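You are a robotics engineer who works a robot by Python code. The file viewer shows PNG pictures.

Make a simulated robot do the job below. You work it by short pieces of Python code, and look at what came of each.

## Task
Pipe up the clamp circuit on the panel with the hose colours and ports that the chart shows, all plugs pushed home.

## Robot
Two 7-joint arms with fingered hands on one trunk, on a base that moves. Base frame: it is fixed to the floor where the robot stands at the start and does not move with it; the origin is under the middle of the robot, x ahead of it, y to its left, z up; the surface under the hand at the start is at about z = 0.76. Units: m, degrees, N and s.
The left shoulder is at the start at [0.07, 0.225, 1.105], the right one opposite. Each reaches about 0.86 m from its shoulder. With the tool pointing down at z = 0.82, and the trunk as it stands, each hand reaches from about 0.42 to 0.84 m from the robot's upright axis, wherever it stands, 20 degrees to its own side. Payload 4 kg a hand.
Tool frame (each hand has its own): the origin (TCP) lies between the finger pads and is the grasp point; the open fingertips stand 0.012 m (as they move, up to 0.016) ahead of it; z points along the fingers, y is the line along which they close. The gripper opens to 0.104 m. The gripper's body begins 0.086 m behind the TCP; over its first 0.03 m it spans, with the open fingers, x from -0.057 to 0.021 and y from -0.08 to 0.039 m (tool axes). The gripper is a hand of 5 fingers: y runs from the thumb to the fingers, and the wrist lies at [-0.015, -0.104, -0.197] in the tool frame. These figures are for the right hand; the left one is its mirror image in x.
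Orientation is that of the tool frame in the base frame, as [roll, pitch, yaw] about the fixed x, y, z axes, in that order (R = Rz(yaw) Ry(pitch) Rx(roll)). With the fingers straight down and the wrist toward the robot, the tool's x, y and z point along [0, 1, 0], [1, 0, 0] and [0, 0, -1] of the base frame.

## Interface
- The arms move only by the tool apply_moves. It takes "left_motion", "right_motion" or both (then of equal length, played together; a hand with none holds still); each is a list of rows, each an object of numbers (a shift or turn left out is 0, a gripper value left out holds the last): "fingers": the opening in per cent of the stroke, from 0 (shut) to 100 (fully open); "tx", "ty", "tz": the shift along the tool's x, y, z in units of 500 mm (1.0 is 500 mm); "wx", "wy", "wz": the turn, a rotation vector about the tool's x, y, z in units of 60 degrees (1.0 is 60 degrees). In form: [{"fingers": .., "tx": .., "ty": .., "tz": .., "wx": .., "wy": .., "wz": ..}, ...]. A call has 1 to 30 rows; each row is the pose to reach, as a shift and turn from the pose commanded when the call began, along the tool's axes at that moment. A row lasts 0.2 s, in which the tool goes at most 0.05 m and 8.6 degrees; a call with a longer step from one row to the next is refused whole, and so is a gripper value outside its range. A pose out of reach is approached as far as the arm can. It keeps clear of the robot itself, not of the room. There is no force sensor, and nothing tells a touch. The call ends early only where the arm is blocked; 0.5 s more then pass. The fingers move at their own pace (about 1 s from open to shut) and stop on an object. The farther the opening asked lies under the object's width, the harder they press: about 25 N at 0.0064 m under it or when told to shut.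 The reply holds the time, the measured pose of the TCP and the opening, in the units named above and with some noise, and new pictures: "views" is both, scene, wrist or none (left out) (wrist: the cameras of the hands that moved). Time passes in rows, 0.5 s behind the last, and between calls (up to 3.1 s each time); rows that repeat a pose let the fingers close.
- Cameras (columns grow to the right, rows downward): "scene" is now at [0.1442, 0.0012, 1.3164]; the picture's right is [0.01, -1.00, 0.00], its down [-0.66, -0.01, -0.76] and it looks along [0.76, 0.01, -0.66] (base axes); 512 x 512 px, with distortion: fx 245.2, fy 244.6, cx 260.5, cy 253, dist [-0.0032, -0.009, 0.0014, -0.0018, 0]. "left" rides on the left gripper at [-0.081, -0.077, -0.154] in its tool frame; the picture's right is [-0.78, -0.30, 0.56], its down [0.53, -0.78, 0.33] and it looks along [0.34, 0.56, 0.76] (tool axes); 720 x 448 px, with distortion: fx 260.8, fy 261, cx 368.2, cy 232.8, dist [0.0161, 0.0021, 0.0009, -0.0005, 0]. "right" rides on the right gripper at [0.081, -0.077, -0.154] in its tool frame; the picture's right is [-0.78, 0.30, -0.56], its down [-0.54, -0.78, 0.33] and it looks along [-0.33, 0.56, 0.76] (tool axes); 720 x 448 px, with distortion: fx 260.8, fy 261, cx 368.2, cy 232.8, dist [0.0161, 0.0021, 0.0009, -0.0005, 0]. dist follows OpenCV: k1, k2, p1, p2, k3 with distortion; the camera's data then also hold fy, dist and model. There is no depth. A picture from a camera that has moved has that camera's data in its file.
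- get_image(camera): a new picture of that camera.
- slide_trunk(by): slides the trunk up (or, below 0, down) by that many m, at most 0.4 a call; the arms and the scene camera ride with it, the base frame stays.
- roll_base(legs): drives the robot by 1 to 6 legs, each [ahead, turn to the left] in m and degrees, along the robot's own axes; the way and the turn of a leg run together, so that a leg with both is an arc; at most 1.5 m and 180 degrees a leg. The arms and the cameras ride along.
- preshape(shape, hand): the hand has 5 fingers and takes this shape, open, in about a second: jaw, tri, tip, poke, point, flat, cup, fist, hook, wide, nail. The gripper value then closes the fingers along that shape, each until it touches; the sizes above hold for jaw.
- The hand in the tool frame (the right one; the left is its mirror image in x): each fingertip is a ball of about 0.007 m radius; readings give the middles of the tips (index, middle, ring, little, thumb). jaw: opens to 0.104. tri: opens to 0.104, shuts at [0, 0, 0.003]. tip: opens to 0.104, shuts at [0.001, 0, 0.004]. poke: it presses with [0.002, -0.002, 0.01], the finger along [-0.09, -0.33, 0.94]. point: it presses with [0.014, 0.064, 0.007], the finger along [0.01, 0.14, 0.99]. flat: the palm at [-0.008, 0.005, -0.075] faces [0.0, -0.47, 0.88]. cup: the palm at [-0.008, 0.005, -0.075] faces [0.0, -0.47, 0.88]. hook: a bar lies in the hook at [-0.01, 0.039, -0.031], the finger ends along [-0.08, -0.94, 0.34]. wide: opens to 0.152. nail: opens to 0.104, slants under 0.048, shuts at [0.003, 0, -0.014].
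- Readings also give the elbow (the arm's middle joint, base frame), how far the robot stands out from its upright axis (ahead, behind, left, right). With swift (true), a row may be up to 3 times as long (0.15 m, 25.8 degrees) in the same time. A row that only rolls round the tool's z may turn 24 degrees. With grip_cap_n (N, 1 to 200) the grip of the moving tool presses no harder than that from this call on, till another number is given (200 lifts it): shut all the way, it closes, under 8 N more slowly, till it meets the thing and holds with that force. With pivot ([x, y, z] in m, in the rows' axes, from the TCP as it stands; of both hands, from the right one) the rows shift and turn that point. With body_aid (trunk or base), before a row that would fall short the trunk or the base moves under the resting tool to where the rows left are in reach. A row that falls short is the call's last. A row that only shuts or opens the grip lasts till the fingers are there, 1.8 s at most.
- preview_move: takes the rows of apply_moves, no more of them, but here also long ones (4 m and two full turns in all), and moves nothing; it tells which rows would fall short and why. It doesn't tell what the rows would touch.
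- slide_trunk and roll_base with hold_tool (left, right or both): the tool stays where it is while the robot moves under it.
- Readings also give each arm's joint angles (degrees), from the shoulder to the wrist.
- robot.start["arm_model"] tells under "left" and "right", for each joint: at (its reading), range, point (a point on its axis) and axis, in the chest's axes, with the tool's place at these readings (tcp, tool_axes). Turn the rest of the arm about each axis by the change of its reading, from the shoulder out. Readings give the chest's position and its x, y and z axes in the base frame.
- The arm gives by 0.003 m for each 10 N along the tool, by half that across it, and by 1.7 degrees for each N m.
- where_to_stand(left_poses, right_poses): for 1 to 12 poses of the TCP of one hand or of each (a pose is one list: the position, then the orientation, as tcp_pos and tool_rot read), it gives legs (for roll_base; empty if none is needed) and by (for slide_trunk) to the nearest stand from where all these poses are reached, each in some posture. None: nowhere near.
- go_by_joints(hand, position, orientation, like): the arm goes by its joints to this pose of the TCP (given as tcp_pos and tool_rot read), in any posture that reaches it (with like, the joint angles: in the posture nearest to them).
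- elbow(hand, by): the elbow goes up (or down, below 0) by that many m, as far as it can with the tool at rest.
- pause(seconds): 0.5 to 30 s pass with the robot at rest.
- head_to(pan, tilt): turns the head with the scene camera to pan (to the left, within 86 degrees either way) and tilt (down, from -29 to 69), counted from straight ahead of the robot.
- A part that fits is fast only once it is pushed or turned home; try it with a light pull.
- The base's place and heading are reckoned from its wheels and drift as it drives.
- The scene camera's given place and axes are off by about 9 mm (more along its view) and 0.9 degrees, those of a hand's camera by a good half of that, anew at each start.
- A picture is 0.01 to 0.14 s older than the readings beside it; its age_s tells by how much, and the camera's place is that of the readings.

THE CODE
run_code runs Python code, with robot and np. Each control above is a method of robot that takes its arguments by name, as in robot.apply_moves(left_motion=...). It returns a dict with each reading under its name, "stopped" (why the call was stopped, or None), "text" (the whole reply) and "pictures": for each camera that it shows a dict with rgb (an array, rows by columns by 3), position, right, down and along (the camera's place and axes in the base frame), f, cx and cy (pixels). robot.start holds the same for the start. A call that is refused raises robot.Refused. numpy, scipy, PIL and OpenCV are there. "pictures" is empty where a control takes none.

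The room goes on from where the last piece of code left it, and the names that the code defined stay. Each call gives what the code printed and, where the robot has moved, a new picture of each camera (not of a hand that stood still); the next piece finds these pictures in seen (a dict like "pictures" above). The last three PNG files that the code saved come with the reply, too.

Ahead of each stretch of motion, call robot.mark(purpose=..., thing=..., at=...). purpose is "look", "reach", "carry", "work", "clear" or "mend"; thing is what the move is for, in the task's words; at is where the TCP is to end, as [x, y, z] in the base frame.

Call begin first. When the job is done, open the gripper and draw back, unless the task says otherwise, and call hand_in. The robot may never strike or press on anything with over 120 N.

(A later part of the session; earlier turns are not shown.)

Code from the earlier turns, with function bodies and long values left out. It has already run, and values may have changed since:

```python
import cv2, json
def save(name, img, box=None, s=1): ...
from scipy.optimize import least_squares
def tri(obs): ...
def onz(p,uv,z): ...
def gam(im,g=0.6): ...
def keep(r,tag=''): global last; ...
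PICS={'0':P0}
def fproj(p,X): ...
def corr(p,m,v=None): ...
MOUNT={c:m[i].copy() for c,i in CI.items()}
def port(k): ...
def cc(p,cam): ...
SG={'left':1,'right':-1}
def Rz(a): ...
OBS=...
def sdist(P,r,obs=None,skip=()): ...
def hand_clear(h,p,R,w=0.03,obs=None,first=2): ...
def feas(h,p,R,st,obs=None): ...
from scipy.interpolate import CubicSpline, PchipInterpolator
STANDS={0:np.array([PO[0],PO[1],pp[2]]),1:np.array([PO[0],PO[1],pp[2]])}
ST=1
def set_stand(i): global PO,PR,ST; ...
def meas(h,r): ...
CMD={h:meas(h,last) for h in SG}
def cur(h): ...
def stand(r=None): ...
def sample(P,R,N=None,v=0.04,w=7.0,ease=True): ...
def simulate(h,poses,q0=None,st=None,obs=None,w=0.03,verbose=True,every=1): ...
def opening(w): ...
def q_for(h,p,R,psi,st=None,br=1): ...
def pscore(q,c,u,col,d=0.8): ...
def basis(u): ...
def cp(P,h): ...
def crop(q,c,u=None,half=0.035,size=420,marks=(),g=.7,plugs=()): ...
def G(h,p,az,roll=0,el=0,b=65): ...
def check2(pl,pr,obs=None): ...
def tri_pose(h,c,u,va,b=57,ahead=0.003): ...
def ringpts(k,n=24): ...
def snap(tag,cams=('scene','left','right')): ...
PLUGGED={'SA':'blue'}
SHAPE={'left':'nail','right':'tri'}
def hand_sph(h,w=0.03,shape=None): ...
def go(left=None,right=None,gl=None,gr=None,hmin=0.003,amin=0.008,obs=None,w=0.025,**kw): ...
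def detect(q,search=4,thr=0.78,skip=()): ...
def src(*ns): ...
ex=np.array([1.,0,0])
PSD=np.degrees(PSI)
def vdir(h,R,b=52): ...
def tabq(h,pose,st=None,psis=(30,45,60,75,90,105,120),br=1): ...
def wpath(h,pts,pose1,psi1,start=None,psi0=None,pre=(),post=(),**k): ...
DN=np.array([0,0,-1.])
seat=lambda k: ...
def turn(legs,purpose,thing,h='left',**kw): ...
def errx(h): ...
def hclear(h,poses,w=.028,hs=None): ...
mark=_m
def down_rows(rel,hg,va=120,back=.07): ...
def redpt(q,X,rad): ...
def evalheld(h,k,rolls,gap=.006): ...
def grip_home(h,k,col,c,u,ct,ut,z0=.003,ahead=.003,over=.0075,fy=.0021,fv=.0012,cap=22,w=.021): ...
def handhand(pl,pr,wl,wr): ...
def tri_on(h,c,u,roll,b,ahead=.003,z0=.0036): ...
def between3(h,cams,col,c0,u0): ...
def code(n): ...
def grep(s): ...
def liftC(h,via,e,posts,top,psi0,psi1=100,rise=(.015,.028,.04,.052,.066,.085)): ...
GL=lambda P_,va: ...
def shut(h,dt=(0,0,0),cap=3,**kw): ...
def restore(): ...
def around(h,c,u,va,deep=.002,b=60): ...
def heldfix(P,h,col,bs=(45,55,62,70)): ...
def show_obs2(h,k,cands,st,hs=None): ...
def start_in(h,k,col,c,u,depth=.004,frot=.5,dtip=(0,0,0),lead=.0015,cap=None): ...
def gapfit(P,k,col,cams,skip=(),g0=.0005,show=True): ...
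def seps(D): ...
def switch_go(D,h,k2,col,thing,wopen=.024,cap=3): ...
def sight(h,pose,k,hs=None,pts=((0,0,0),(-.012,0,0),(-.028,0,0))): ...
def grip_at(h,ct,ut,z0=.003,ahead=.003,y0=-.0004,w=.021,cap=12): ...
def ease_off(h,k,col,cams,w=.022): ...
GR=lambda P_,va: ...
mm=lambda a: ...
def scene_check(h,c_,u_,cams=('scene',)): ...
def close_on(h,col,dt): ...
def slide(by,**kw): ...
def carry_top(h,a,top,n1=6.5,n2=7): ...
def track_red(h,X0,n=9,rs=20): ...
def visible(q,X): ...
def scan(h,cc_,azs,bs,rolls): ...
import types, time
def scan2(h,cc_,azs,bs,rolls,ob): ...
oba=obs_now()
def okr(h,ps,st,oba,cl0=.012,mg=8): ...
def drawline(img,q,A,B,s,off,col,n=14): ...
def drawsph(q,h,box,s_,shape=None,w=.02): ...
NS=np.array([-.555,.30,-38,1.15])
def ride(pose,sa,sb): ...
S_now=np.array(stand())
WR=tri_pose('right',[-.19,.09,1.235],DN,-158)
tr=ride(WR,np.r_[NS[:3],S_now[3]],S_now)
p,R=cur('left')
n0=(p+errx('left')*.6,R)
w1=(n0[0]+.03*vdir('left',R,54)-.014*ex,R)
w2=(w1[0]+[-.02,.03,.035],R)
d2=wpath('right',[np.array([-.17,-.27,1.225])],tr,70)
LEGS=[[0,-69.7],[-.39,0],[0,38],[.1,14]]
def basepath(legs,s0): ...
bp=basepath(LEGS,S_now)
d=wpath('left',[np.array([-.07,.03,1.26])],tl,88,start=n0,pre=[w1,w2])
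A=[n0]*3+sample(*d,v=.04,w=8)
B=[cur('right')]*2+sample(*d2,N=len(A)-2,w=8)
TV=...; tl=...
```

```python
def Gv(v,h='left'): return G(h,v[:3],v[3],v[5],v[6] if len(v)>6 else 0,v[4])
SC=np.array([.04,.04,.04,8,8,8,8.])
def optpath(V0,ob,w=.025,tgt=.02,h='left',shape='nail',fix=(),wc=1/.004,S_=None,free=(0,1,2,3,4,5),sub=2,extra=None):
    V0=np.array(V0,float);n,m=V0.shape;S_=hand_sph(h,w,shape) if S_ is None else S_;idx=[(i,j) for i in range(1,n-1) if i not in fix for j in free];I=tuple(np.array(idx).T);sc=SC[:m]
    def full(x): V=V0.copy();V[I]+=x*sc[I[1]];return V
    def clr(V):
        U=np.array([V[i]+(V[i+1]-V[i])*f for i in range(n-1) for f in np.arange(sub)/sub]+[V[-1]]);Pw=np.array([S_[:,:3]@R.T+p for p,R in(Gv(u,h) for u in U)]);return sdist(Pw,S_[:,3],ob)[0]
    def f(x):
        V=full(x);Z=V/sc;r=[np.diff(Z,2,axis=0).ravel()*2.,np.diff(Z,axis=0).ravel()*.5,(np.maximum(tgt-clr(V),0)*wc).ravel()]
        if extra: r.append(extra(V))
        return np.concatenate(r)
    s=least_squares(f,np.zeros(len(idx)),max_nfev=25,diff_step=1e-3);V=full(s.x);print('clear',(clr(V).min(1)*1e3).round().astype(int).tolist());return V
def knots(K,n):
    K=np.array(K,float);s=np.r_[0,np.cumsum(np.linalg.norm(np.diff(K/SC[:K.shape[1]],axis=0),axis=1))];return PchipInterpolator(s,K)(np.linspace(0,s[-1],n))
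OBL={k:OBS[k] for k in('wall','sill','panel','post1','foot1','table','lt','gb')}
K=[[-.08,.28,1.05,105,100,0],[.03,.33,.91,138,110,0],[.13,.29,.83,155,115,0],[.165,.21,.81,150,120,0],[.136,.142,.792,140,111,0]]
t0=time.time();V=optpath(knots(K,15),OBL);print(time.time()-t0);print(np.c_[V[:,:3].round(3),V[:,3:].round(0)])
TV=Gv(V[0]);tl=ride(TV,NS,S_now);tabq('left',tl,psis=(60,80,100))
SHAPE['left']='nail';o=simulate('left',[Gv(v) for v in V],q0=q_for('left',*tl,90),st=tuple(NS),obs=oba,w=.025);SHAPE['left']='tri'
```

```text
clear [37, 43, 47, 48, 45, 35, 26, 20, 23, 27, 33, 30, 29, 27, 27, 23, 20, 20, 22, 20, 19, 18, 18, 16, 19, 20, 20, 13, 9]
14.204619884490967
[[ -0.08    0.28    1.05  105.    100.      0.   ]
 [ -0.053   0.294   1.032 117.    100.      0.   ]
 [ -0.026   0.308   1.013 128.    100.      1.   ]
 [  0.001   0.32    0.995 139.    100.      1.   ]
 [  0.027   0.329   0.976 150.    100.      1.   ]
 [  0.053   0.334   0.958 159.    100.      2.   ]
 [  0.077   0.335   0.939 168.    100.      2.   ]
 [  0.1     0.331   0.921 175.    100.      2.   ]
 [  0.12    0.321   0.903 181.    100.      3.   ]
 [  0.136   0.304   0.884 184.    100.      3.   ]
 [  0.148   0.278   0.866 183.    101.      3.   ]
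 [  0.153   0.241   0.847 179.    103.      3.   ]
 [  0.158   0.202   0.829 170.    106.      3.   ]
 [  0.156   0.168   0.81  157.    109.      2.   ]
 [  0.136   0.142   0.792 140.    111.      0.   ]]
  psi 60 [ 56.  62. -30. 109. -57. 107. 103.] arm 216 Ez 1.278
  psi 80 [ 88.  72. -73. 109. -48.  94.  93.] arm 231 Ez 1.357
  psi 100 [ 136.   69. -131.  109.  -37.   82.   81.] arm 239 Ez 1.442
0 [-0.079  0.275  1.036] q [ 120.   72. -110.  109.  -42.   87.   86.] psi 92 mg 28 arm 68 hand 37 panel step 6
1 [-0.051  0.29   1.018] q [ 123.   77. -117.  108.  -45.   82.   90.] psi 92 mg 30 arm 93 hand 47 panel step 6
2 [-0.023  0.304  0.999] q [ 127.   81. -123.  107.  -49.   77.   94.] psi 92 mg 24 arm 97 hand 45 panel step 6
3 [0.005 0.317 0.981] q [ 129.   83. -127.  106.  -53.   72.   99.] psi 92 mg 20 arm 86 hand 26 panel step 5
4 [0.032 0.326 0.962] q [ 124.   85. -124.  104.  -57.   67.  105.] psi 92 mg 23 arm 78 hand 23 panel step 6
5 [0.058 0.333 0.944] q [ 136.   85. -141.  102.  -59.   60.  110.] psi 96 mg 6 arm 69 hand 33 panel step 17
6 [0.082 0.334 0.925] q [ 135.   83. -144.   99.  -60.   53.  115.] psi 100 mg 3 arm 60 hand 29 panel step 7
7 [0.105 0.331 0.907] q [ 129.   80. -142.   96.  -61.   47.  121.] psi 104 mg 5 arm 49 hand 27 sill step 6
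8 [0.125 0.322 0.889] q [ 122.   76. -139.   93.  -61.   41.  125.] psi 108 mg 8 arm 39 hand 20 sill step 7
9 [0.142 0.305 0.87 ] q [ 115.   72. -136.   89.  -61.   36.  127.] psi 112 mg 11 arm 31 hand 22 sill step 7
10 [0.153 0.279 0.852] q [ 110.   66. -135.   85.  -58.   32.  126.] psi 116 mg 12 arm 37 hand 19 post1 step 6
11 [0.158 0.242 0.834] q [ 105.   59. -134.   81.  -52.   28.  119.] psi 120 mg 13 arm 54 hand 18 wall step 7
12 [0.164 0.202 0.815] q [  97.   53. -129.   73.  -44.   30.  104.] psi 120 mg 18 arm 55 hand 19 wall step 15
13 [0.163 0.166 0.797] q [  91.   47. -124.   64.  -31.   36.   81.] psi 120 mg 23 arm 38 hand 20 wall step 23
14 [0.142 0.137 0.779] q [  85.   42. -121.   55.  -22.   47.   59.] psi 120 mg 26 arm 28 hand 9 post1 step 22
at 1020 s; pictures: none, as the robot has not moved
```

```python
NH=np.array([-.555,.30,-38,1.355])
TV=G('left',[.072,.16,1.28],138,0,0,108);tl=ride(TV,NH,S_now);print(tl[0]);tabq('left',tl,psis=(60,80,100))
rr=[ride(tl,S_now,s) for s in bp];print(min(hand_clear('left',*x,.03,oba,first=0)[:2] for x in rr),hand_clear('left',*TV,.104,oba,first=0))
print(min(feas('left',*x,tuple(s),oba)[2][np.argmin(np.abs(PSD-90))] for x,s in zip(rr,bp)))
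d=wpath('left',[np.array([-.035,-.04,1.268])],tl,92,start=n0,pre=[w1,w2])
A=[n0]*3+sample(*d,v=.04,w=8);B=[cur('right')]*2+sample(*d2,N=len(A)-2,w=8)
print(len(A),len(B));check2(A,B);print(hclear('left',A,.024));o=simulate('left',A,every=2,w=.024)
```

```text
[0.0219 0.0387 1.2668]
  psi 60 [ 76.  51. -48.  81. -76.  89. 110.] arm 178 Ez 1.316
  psi 80 [ 95.  56. -79.  81. -60.  77. 105.] arm 179 Ez 1.377
  psi 100 [ 117.   55. -113.   81.  -43.   67.   96.] arm 180 Ez 1.442
(np.float64(0.049466706192513483), 'panel') (np.float64(0.05022763462236711), 'panel', np.int64(0))
0.08152620474974609
26 26
left n 26 min mg 21 arm 172 hand 9 minq6 67 end q [ 117.   55. -113.   81.  -43.   67.   96.]
right n 26 min mg 37 arm 243 hand 107 minq6 52 end q [ 62.  37. -58. 118. -70.  52.  74.]
sep 145
[12, 12, 12, 11, 28, 62, 77, 89, 101, 113, 123, 132, 139, 146, 150, 155, 160, 165, 170, 176, 182, 189, 197, 205, 210, 213]
0 [-0.02  -0.154  1.14 ] q [  95.   21. -101.   94. -111.   88.   24.] psi 100 mg 27 arm 172 hand 9 cyl step 2
2 [-0.02  -0.154  1.14 ] q [  95.   21. -101.   94. -111.   88.   24.] psi 100 mg 27 arm 172 hand 9 cyl step 0
4 [-0.036 -0.132  1.17 ] q [  99.   25. -100.  101. -109.   91.   25.] psi 100 mg 24 arm 203 hand 25 cyl step 5
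6 [-0.052 -0.099  1.211] q [ 104.   32.  -98.  108. -102.   92.   31.] psi 100 mg 23 arm 243 hand 51 cyl step 4
8 [-0.05  -0.084  1.235] q [108.  36. -98. 108. -95.  88.  40.] psi 100 mg 27 arm 260 hand 63 cyl step 5
10 [-0.045 -0.068  1.254] q [112.  39. -99. 106. -87.  85.  49.] psi 100 mg 30 arm 270 hand 72 cyl step 4
12 [-0.04  -0.052  1.265] q [ 114.   42. -101.  104.  -80.   81.   57.] psi 100 mg 34 arm 277 hand 79 cyl step 4
14 [-0.034 -0.037  1.268] q [ 116.   45. -103.  101.  -74.   78.   65.] psi 100 mg 37 arm 273 hand 80 cyl step 4
16 [-0.026 -0.022  1.268] q [ 117.   47. -105.   98.  -67.   76.   72.] psi 100 mg 39 arm 262 hand 78 cyl step 3
18 [-0.016 -0.007  1.268] q [ 118.   49. -108.   94.  -61.   73.   78.] psi 100 mg 39 arm 240 hand 76 cyl step 3
20 [-0.005  0.008  1.268] q [ 118.   51. -110.   89.  -55.   71.   84.] psi 100 mg 37 arm 218 hand 71 panel step 3
22 [0.008 0.023 1.267] q [ 118.   53. -112.   85.  -49.   69.   90.] psi 100 mg 35 arm 198 hand 63 panel step 3
24 [0.02  0.036 1.267] q [ 118.   55. -113.   81.  -44.   67.   95.] psi 100 mg 34 arm 183 hand 57 panel step 2
25 [0.022 0.039 1.267] q [ 117.   55. -113.   81.  -43.   67.   96.] psi 100 mg 34 arm 180 hand 57 panel step 1
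at 1020 s; pictures: none, as the robot has not moved
```

```python
mark('clear','red plug in clamp cylinder B',A[-1][0])
gr_=[opening(w) for w in np.interp(np.arange(len(B)),[0,6,len(B)-1],[.022,.022,.066])]
ok=go(left=A,right=B,gl=opening(.024),gr=gr_,hmin=-.003,w=.022,grip_cap_n=6)
P=snap('w2');print(last['left_joint angles'],last['right_joint angles'])
save('a.png',np.vstack([gapfit(P,k,'red',('scene','right')) for k in('CB','LI')]))
```

```text
left at [0.0219 0.0387 1.2668] err [ 2.1 -0.5  0.4] [-0.1  0.2 -0.2] q [ 95.  56. -79.  80. -60.  77. 104.] psi 80 arm 176 wall w 0.0225 z 1.356 t 1025.8
right at [-0.2145 -0.1079  1.2397] err [0.6 2.1 0.7] [-0.1  0.4 -0.3] q [ 56.  34. -52. 118. -76.  57.  77.] psi 57 arm 263 chart w 0.0660 z 1.356 t 1025.8
[95.1, 56.0, -79.3, 79.8, -60.0, 77.2, 104.5] [56.1, 33.5, -51.5, 118.4, -75.5, 57.4, 77.0]
scene CA LO shift [-0.2  0.2  0. ] [0.01 0.01 0.02] res 0.04
right CA LO shift [-0.6  0.2 -1. ] [-0.03  0.04  0.03] res 0.02
CB gap by view [(np.float64(-2.0), 56), (np.float64(-0.25), 5)]
scene CA LO shift [-0.2  0.2  0. ] [0.01 0.01 0.02] res 0.04
right CA LO shift [-0.6  0.2 -1. ] [-0.03  0.04  0.03] res 0.02
LI gap by view [(np.float64(-2.0), 46), (np.float64(-1.25), 44)]
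at 1026 s; pictures: scene, right, left, a.png
```

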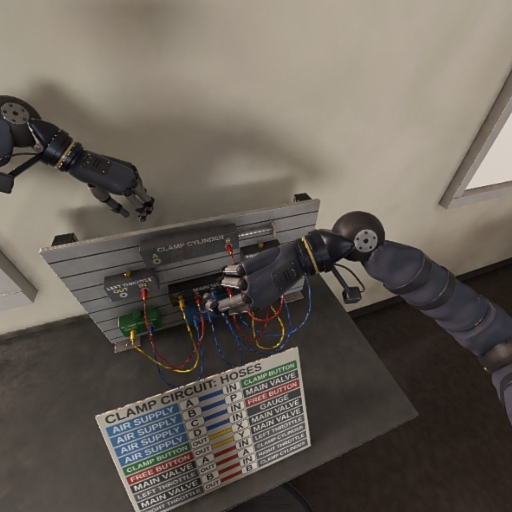

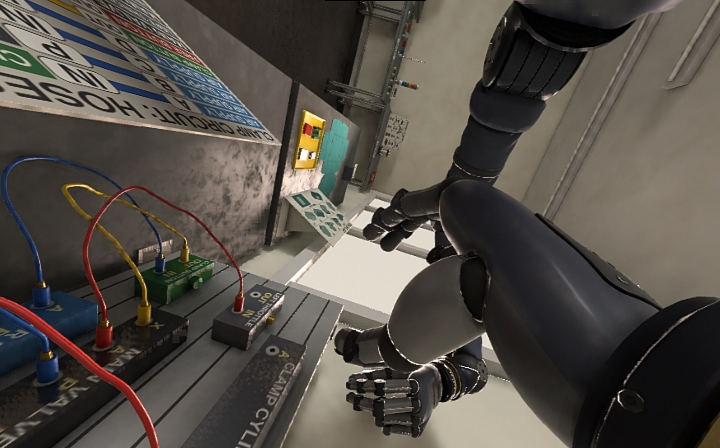

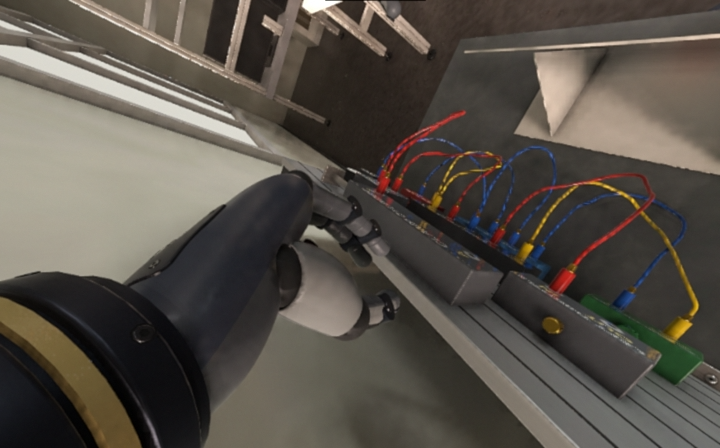

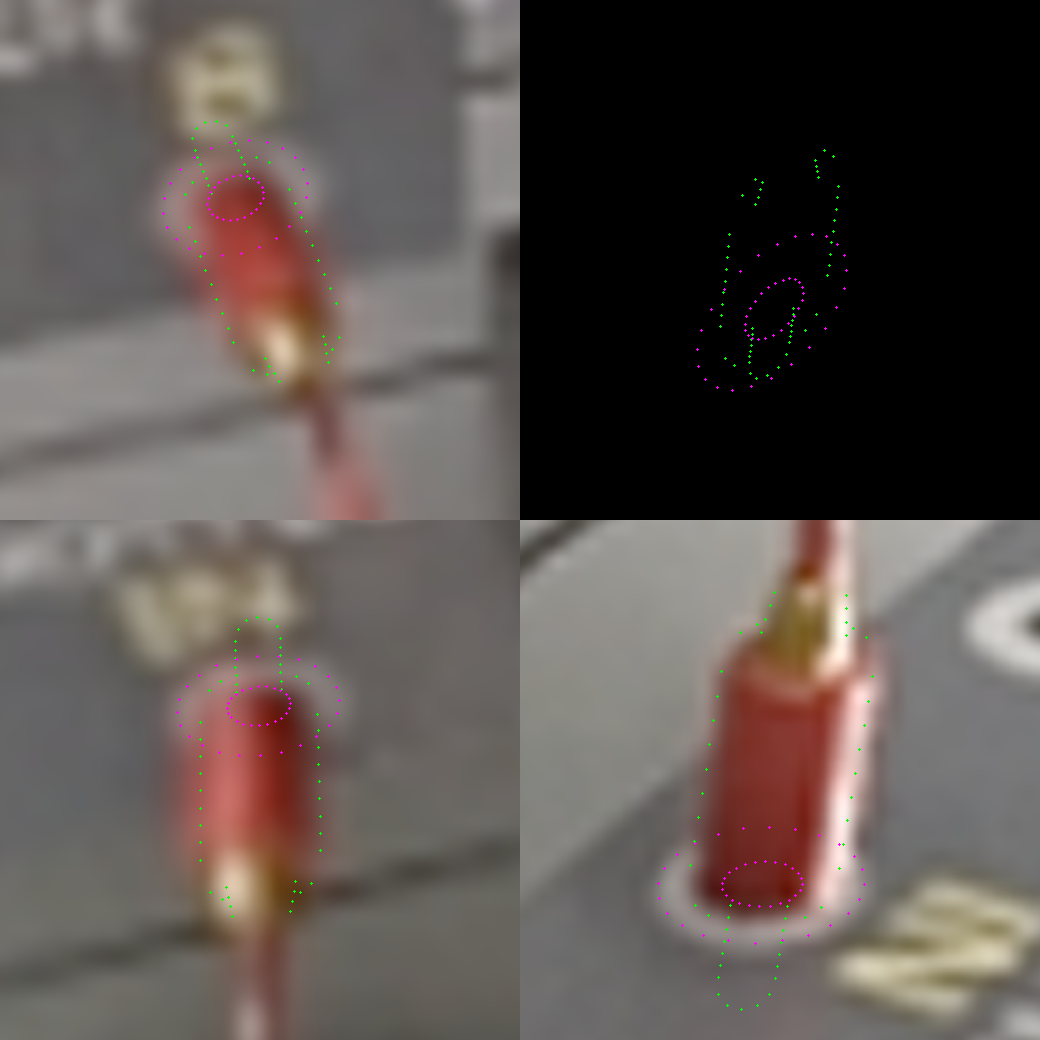

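```python
ql=cp(P,'left')
save('a.png',np.vstack([np.hstack([crop(ql,port(k)-[.012,0,0],half=.025,size=380,g=.6,marks=[ringpts(k)]) for k in ks_]) for ks_ in(('CB','LI','GO','GI'),('MA','X','P','MB'))]))
for k in('CB','LI'): _=gapfit(P,k,'red',('left',),show=False)
```

```text
CB gap by view [(np.float64(-0.25), 45)]
LI gap by view [(np.float64(0.25), 53)]
at 1026 s; pictures: a.png
```

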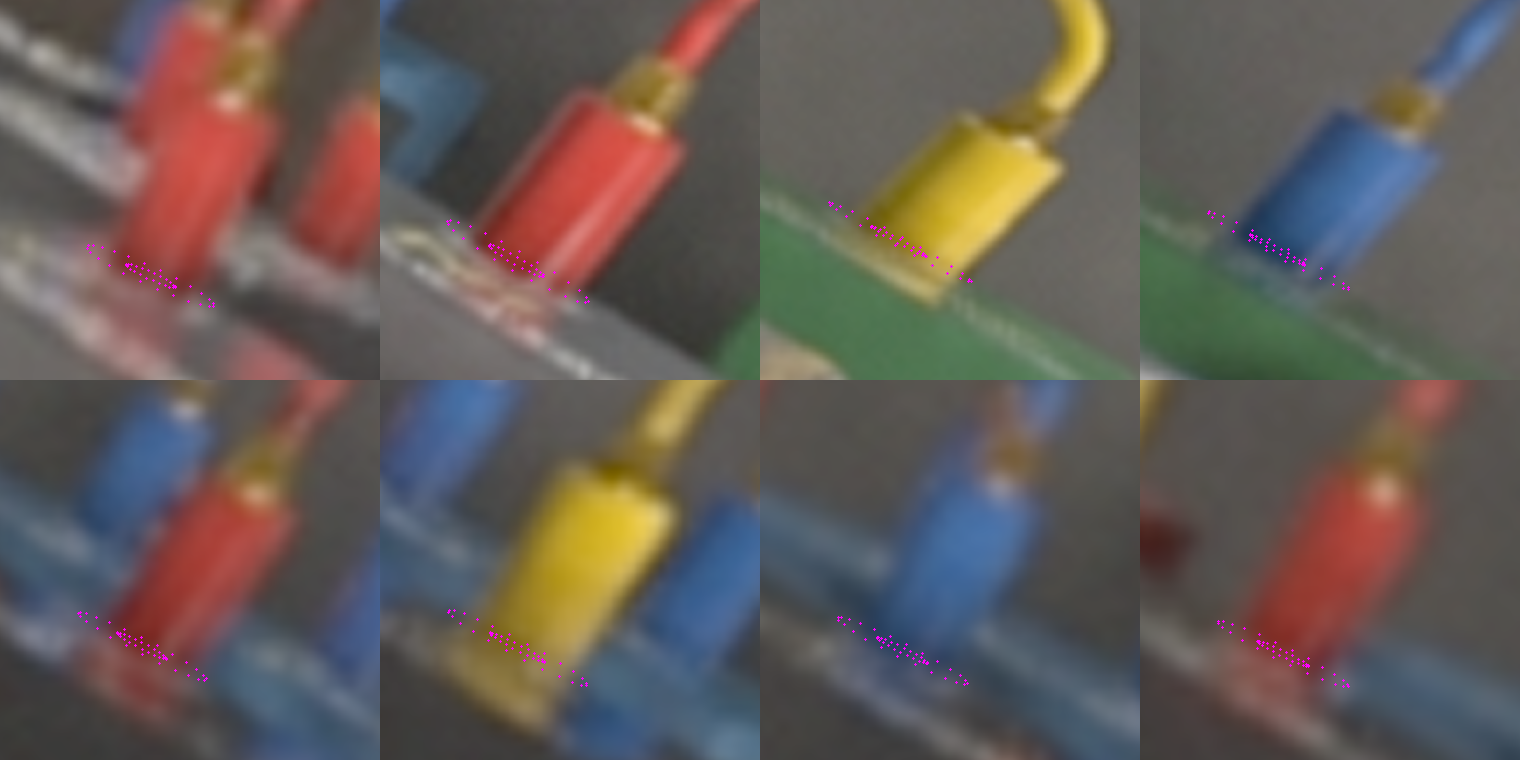

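```python
turn(LEGS,'reach','last red hose behind the panel')
for h in SG: CMD[h]=meas(h,last)
print(np.round(stand(),3));P=snap('n9')
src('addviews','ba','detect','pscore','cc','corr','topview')
```

```text
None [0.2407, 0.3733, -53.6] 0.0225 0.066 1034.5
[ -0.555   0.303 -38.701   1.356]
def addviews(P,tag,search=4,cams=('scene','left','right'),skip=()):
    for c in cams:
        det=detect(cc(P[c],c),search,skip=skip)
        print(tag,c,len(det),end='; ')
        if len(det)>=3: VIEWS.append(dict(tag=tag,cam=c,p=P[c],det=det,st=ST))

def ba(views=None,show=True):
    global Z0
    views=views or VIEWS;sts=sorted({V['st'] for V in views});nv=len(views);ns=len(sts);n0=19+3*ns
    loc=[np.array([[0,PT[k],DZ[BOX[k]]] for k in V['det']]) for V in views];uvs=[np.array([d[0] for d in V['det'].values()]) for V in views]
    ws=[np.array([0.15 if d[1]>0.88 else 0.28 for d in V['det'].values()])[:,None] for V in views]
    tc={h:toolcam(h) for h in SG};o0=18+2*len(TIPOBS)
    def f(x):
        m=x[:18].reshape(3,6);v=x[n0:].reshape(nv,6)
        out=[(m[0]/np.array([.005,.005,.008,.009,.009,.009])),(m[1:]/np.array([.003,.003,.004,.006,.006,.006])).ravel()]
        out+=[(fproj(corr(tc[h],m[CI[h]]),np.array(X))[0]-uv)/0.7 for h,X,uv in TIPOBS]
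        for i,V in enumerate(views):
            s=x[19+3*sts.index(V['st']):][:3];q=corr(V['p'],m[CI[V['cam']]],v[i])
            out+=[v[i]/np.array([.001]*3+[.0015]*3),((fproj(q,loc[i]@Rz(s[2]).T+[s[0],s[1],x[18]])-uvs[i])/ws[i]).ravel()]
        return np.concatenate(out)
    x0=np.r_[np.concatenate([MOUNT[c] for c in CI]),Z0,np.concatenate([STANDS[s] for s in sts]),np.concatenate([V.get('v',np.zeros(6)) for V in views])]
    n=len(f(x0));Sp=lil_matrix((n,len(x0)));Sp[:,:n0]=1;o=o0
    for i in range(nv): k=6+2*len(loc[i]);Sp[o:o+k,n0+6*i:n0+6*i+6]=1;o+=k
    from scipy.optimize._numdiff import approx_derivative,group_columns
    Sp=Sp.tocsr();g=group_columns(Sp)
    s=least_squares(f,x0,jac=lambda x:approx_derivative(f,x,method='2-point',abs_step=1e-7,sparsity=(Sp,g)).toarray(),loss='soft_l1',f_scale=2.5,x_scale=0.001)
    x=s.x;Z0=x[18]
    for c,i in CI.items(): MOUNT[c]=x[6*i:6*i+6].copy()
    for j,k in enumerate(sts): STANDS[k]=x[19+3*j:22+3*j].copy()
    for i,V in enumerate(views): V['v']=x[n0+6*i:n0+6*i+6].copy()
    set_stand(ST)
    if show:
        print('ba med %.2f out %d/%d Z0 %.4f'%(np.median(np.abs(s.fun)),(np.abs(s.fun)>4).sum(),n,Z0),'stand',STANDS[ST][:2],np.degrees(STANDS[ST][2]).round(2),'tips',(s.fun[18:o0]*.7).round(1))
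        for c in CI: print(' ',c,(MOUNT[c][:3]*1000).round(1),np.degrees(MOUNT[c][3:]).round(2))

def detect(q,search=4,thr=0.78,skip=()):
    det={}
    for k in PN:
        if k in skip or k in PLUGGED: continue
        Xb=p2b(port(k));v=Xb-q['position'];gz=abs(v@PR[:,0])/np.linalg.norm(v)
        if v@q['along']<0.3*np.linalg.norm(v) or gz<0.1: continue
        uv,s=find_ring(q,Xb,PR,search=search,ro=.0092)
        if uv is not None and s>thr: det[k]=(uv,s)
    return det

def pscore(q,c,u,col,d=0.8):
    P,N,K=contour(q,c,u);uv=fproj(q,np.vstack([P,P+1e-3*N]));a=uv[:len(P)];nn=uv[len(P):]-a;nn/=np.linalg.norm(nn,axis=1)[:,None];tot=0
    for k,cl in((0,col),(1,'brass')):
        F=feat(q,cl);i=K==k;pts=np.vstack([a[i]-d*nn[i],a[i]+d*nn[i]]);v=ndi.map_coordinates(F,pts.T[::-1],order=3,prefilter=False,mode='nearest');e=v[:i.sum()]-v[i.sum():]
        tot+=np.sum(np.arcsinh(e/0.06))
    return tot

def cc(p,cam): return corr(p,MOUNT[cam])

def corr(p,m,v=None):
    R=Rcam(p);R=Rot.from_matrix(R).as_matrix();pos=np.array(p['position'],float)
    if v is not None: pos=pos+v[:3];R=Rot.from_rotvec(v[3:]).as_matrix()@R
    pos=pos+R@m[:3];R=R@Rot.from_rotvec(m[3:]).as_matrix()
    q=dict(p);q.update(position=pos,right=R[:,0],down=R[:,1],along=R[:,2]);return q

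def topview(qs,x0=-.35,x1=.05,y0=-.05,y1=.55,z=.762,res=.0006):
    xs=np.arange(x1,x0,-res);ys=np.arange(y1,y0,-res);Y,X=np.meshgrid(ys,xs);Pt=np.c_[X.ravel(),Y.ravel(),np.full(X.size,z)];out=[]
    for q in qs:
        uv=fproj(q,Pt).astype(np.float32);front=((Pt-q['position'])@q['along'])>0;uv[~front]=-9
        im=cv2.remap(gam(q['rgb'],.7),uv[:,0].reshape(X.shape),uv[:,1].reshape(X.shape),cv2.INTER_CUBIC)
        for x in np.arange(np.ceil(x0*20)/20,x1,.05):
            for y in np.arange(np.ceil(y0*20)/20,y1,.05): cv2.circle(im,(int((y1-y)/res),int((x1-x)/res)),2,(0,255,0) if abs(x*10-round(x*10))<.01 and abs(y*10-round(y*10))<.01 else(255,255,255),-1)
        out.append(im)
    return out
at 1035 s; pictures: scene, right, left
```

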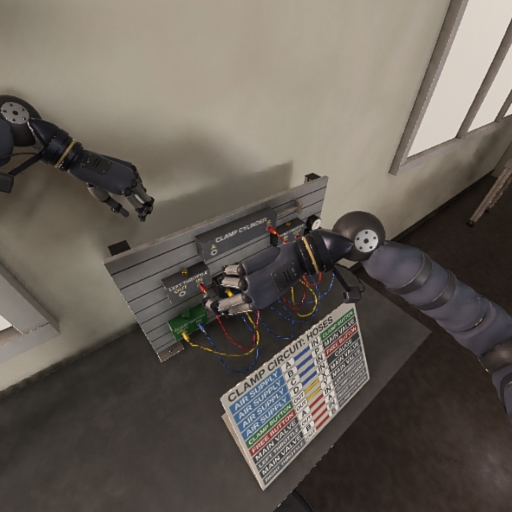

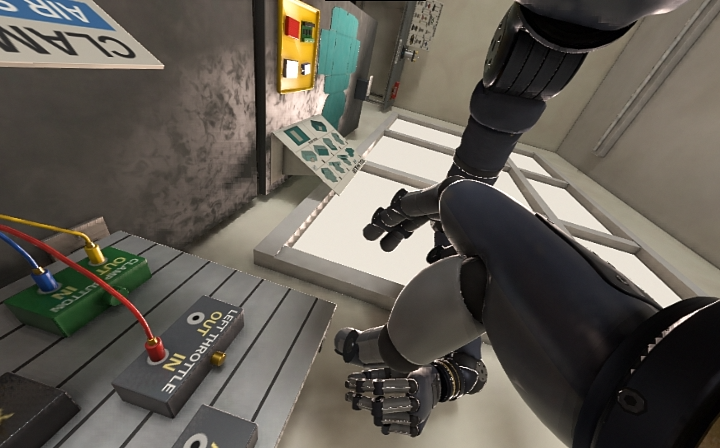

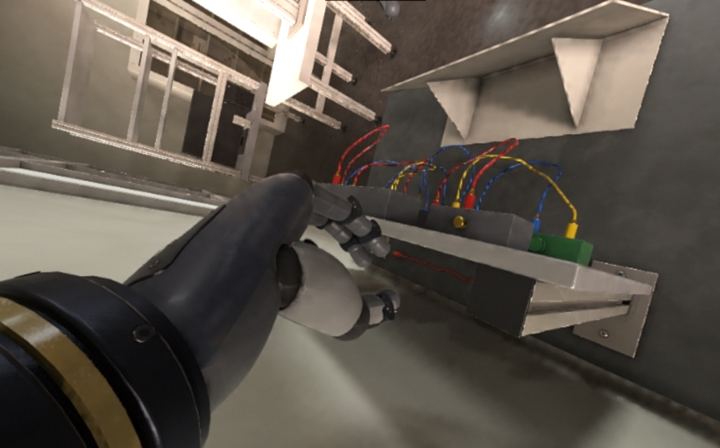

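```python
STANDS[9]=STANDS[8].copy();set_stand(9)
def ringobs(P,cams,search=9):
    o=[]
    for c in cams:
        for k,(uv,s) in detect(cc(P[c],c),search,thr=.75).items(): o.append((c,port(k),uv,.25,k))
    return o
def plugobs(P,c,ks_,rad=.004,n=9):
    q=cp(P,c);o=[]
    for k in ks_:
        c0,u0=seat(k);d=c0-q['position'];L=np.linalg.norm(d);a,b_=basis(d/L);best=np.zeros(2);r=rad
        for it in range(3):
            g=np.linspace(-r,r,n if it==0 else 5);sc=[(pscore(q,c0+(best[0]+i)*a+(best[1]+j)*b_,u0,PLUGGED[k],.9),i,j) for i in g for j in g];m=max(sc);best=best+m[1:];r=g[1]-g[0];r*=.6
        o.append((c,c0,fproj(q,c0+best[0]*a+best[1]*b_)[0],.45,k+':%d'%m[0]))
    return o
def fitstand(P,obs_):
    cams=sorted({o[0] for o in obs_})
    def f(x):
        s=x[:3];r=[]
        for i,c in enumerate(cams):
            v=x[3+6*i:9+6*i];q=corr(P[c],MOUNT[c],v);r.append(v/np.array([.0008]*3+[.0013]*3))
            for o in obs_:
                if o[0]==c: r.append((fproj(q,o[1]@Rz(s[2]).T+[s[0],s[1],0])[0]-o[2])/o[3])
        return np.concatenate(r)
    s=least_squares(f,np.r_[STANDS[ST],np.zeros(6*len(cams))],x_scale=.001,loss='soft_l1',f_scale=2);STANDS[ST]=s.x[:3].copy();set_stand(ST)
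    sd=np.sqrt(np.diag(np.linalg.inv(s.jac.T@s.jac)))[:3];print('stand',np.round(stand(),4),'sd',(sd*[1e3,1e3,57.3]).round(2))
    print([(o[0][0],o[4],(fproj(cp(P,o[0]),o[1])[0]-o[2]).round(1).tolist()) for o in obs_])
ro=ringobs(P,('scene','right'),14);print([(o[0],o[4],o[2].round(1)) for o in ro]);fitstand(P,ro)
def boxdraw(q,names,box=None,s_=2,g=.6,step=.008):
    H,W=q['rgb'].shape[:2];x0,y0,x1,y1=box or(0,0,W,H);img=cv2.resize(gam(q['rgb'],g)[y0:y1,x0:x1],None,fx=s_,fy=s_,interpolation=cv2.INTER_CUBIC).copy()
    for nm in names:
        c,hs,R=OBS[nm] if isinstance(nm,str) else nm
        for ax in range(3):
            for a in(-1,1):
                for b_ in(-1,1):
                    n=int(min(2*hs[ax]/step,300))+2;L=np.zeros((n,3));L[:,ax]=np.linspace(-1,1,n);L[:,(ax+1)%3]=a;L[:,(ax+2)%3]=b_;X=c+(L*hs)@R.T;D=X-q['position'];X=X[D@q['along']>.35*np.linalg.norm(D,axis=1)]
                    if len(X):
                        for uv in(fproj(q,X)-[x0,y0]+.5)*s_: cv2.circle(img,(int(uv[0]),int(uv[1])),1,(0,255,0),-1)
    return img
save('a.png',boxdraw(cp(P,'left'),('panel','post1','foot1','lt','gb'),(360,130,720,430),4))
```

```text
[('scene', 'CA', array([213.6, 251.9])), ('scene', 'LO', array([181.9, 293.2])), ('right', 'LO', array([195.4, 317.6]))]
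stand [ -0.5545   0.3016 -37.6934   1.3564] sd [1.64 0.93 0.66]
[('s', 'CA', [-0.1, 0.1]), ('s', 'LO', [-0.1, 0.0]), ('r', 'LO', [-0.3, 0.0])]
at 1035 s; pictures: a.png
```

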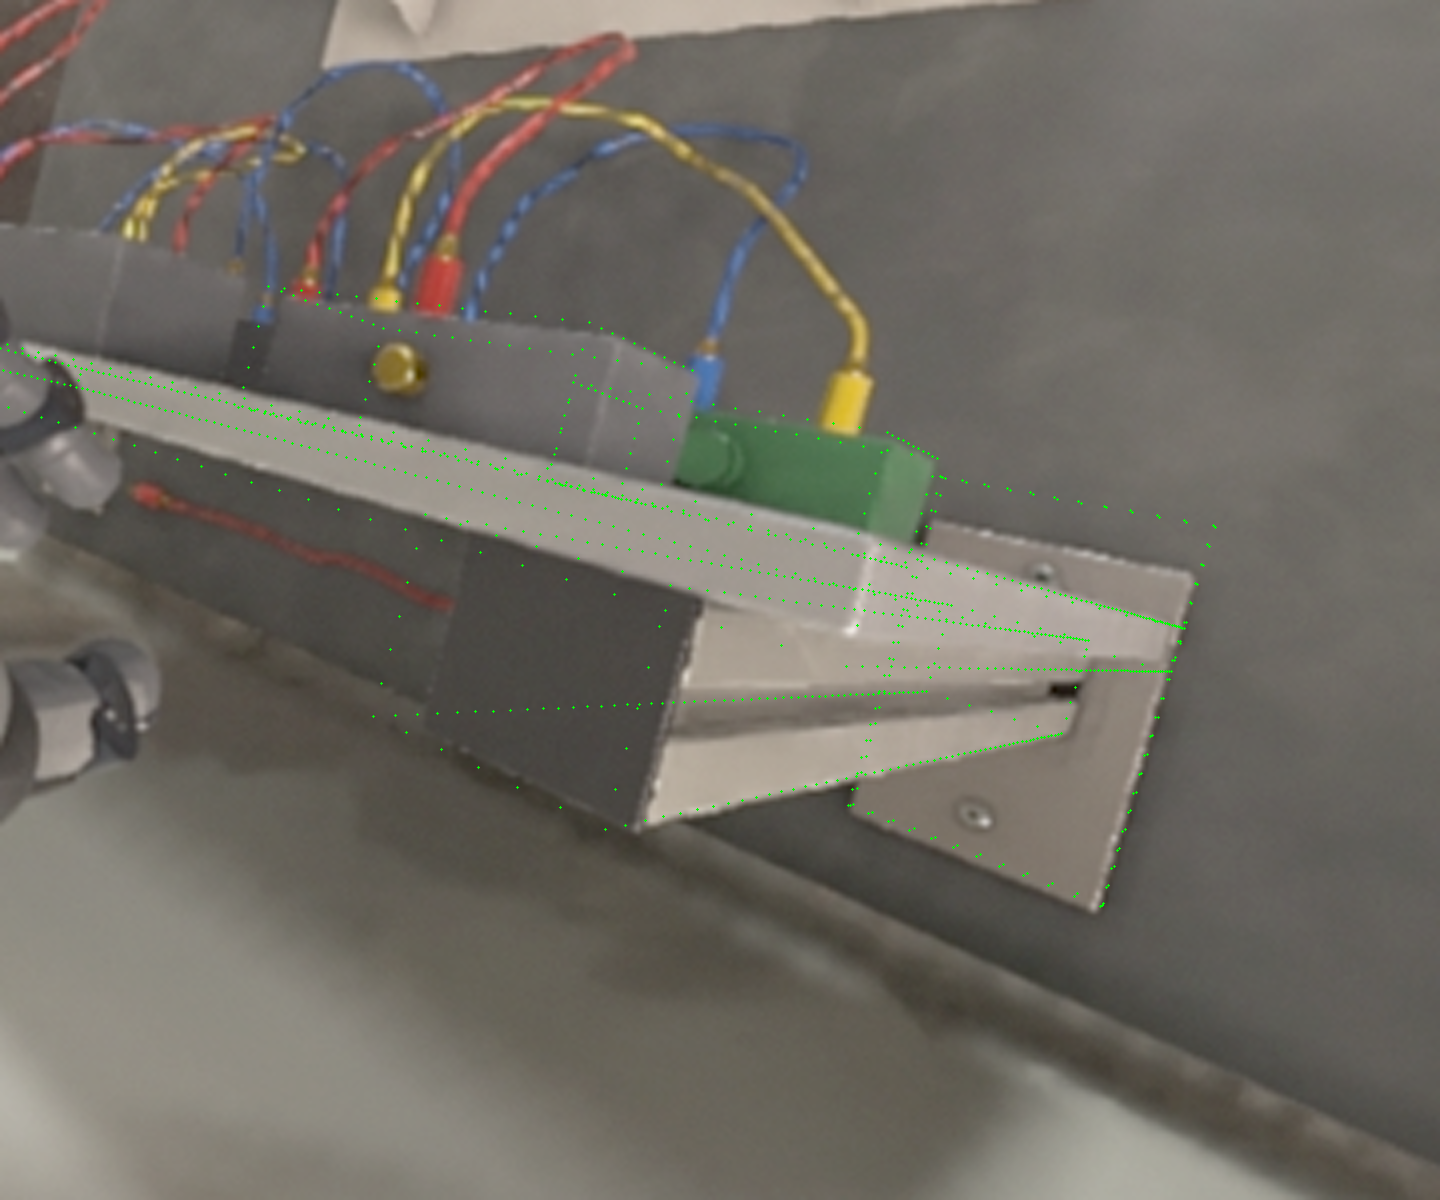

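```python
po=plugobs(P,'scene',('CB','GO','GI','RO'))+plugobs(P,'right',('LI','GO','GI'))+plugobs(P,'left',('GO','CB'))
fitstand(P,ro+po)
ql,qr,qs=cp(P,'left'),cp(P,'right'),cp(P,'scene')
f4=lambda x,y:[360+x/4-.5,130+y/4-.5]
for nm,xy,z_ in(('post top',(640,828),1.205),('post top',(425,728),1.205),('post top',(700,598),1.205),('panel top',(852,633),1.205),('panel top',(872,540),1.205),('post foot',(1065,735),.7655),('plate',(1098,908),.7655),('plate',(852,812),.7655),('plate',(1193,577),.7655),('edge',(1440,1163),.7595),('edge',(700,835),.7595),('edge',(200,605),.7595)): print(nm,onz(ql,f4(*xy),z_).round(4))
save('a.png',boxdraw(qr,(),(230,150,430,330),6));save('b.png',boxdraw(qs,(),(0,250,130,400),6));save('c.png',boxdraw(ql,(),(400,0,720,448),3,g=.8))
```

```text
stand [ -0.5535   0.3032 -37.8643   1.3564] sd [0.86 0.67 0.18]
[('s', 'CA', [-0.1, 0.1]), ('s', 'LO', [-0.0, 0.1]), ('r', 'LO', [-0.4, -0.2]), ('s', 'CB:58', [0.2, 0.0]), ('s', 'GO:72', [0.5, 0.0]), ('s', 'GI:46', [0.8, 0.6]), ('s', 'RO:37', [-0.5, 1.3]), ('r', 'LI:53', [-0.8, 0.1]), ('r', 'GO:52', [0.7, 4.1]), ('r', 'GI:51', [-2.9, -2.5]), ('l', 'GO:61', [0.5, 0.8]), ('l', 'CB:43', [1.0, 1.0])]
post top [0.0951 0.2344 1.205 ]
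post top [0.0953 0.1964 1.205 ]
post top [0.0574 0.2342 1.205 ]
panel top [0.0561 0.2534 1.205 ]
panel top [0.0426 0.2528 1.205 ]
post foot [0.0974 0.2313 0.7655]
plate [0.1603 0.2527 0.7655]
plate [0.1611 0.1729 0.7655]
plate [0.0222 0.2525 0.7655]
edge [0.1991 0.3386 0.7595]
edge [0.2027 0.1168 0.7595]
edge [ 0.2004 -0.2388  0.7595]
at 1035 s; pictures: a.png, b.png, c.png
```

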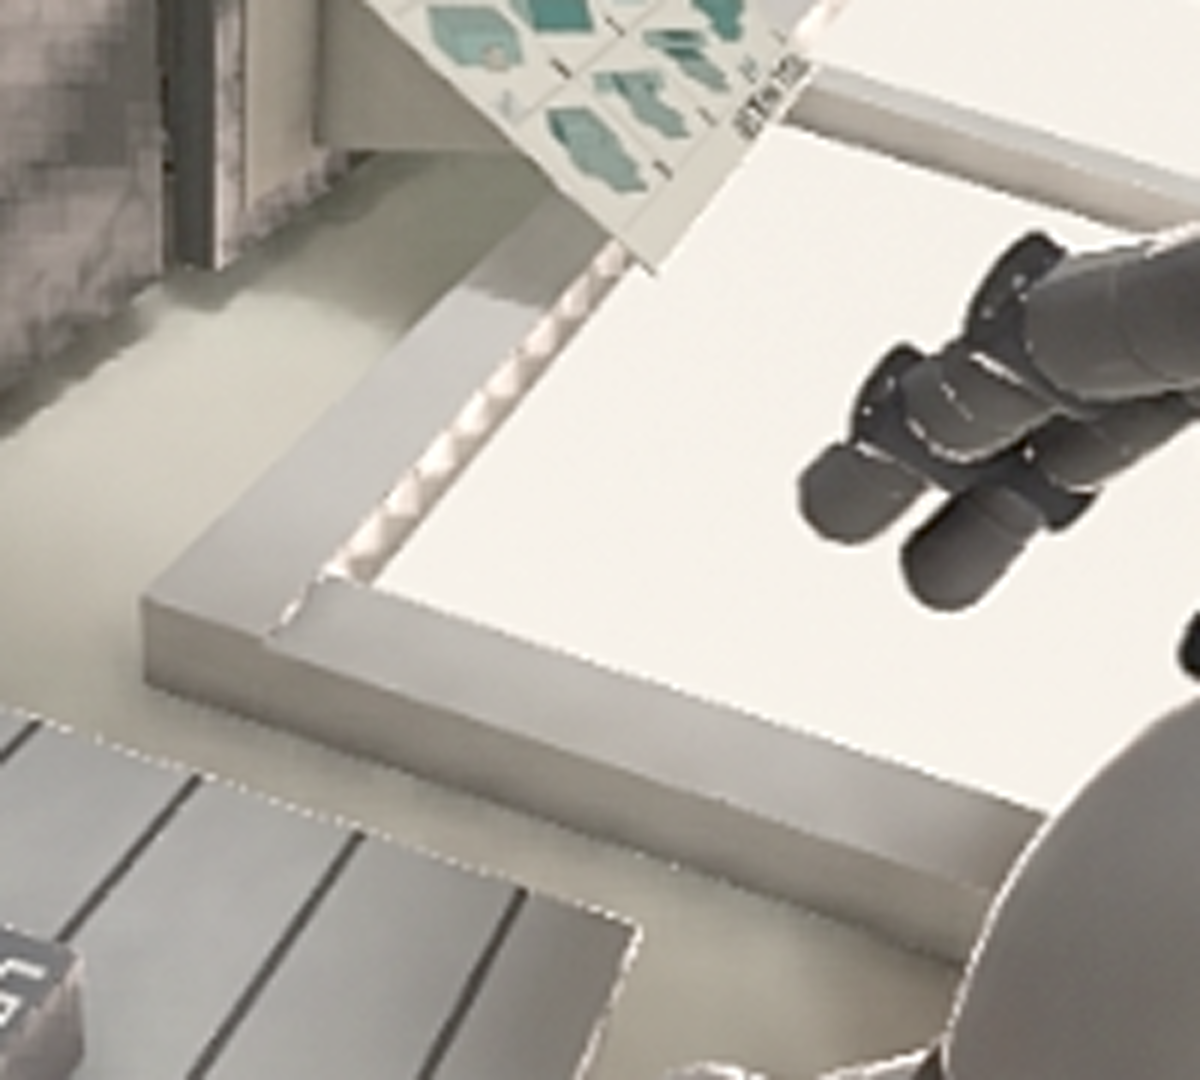

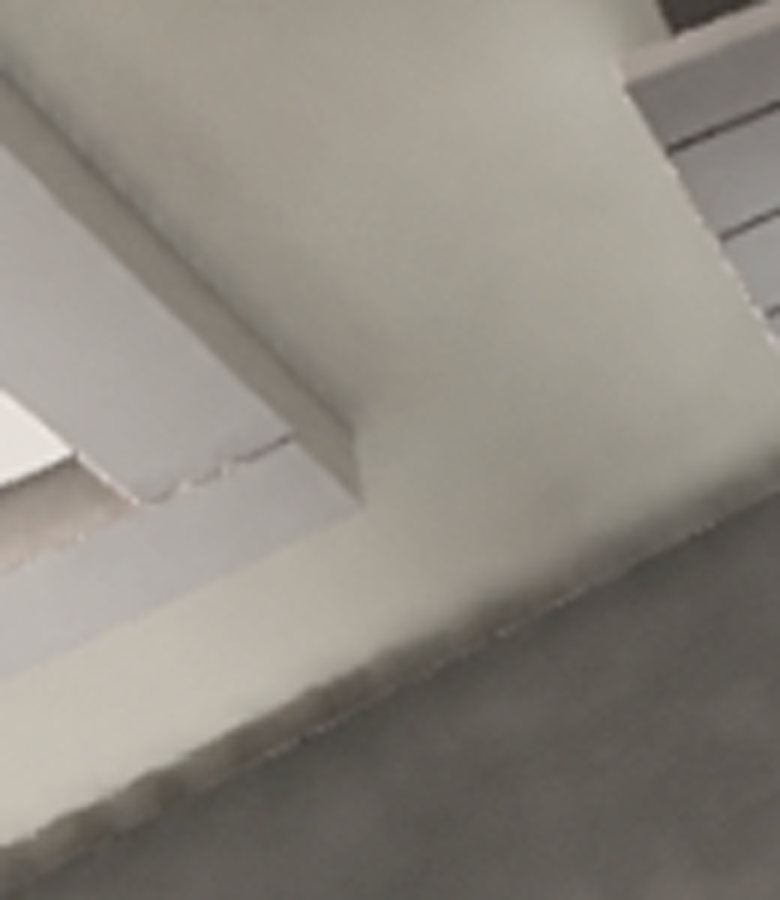

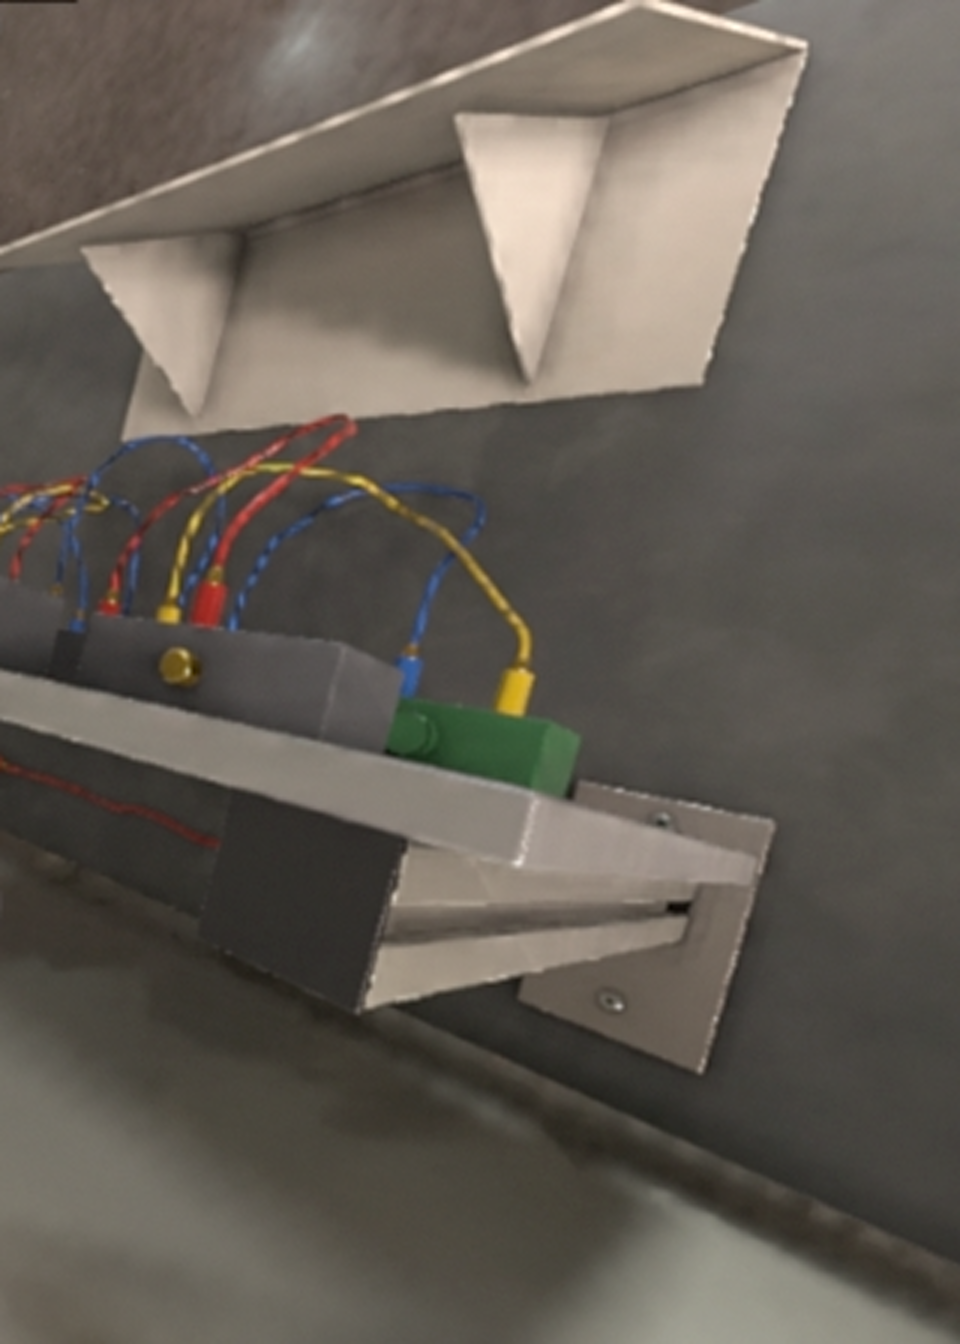

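```python
fr=lambda x,y:np.array([230+x/6-.5,150+y/6-.5]);fs=lambda x,y:np.array([x/6-.5,250+y/6-.5])
print('wall corner',tri([(qr,fr(147,683)),(qs,fs(355,432))]));print('front corner',tri([(qr,fr(142,597)),(qs,fs(362,503))]));print('joint',tri([(qr,fr(268,640)),(qs,fs(293,436))]));print('panel corner',tri([(qr,fr(640,925)),(qs,fs(624,85)),(ql,np.array(f4(872,540)))]))
set_stand(8);P2=PICS['w2'];qr2=cp(P2,'right');qs2=cp(P2,'scene');set_stand(9)
save('a.png',boxdraw(qr2,(),(250,220,350,300),10));save('b.png',boxdraw(qs2,(),(0,260,70,330),10))
```

```text
wall corner (array([0.2232, 0.4401, 0.9259]), [0.0009, 0.0009])
front corner (array([0.1781, 0.444 , 0.9229]), [0.0011, 0.0011])
joint (array([0.1764, 0.4426, 0.9832]), [0.0004, 0.0004])
panel corner (array([0.0416, 0.2524, 1.1996]), [0.001, 0.0005, 0.0012])
at 1035 s; pictures: a.png, b.png
```

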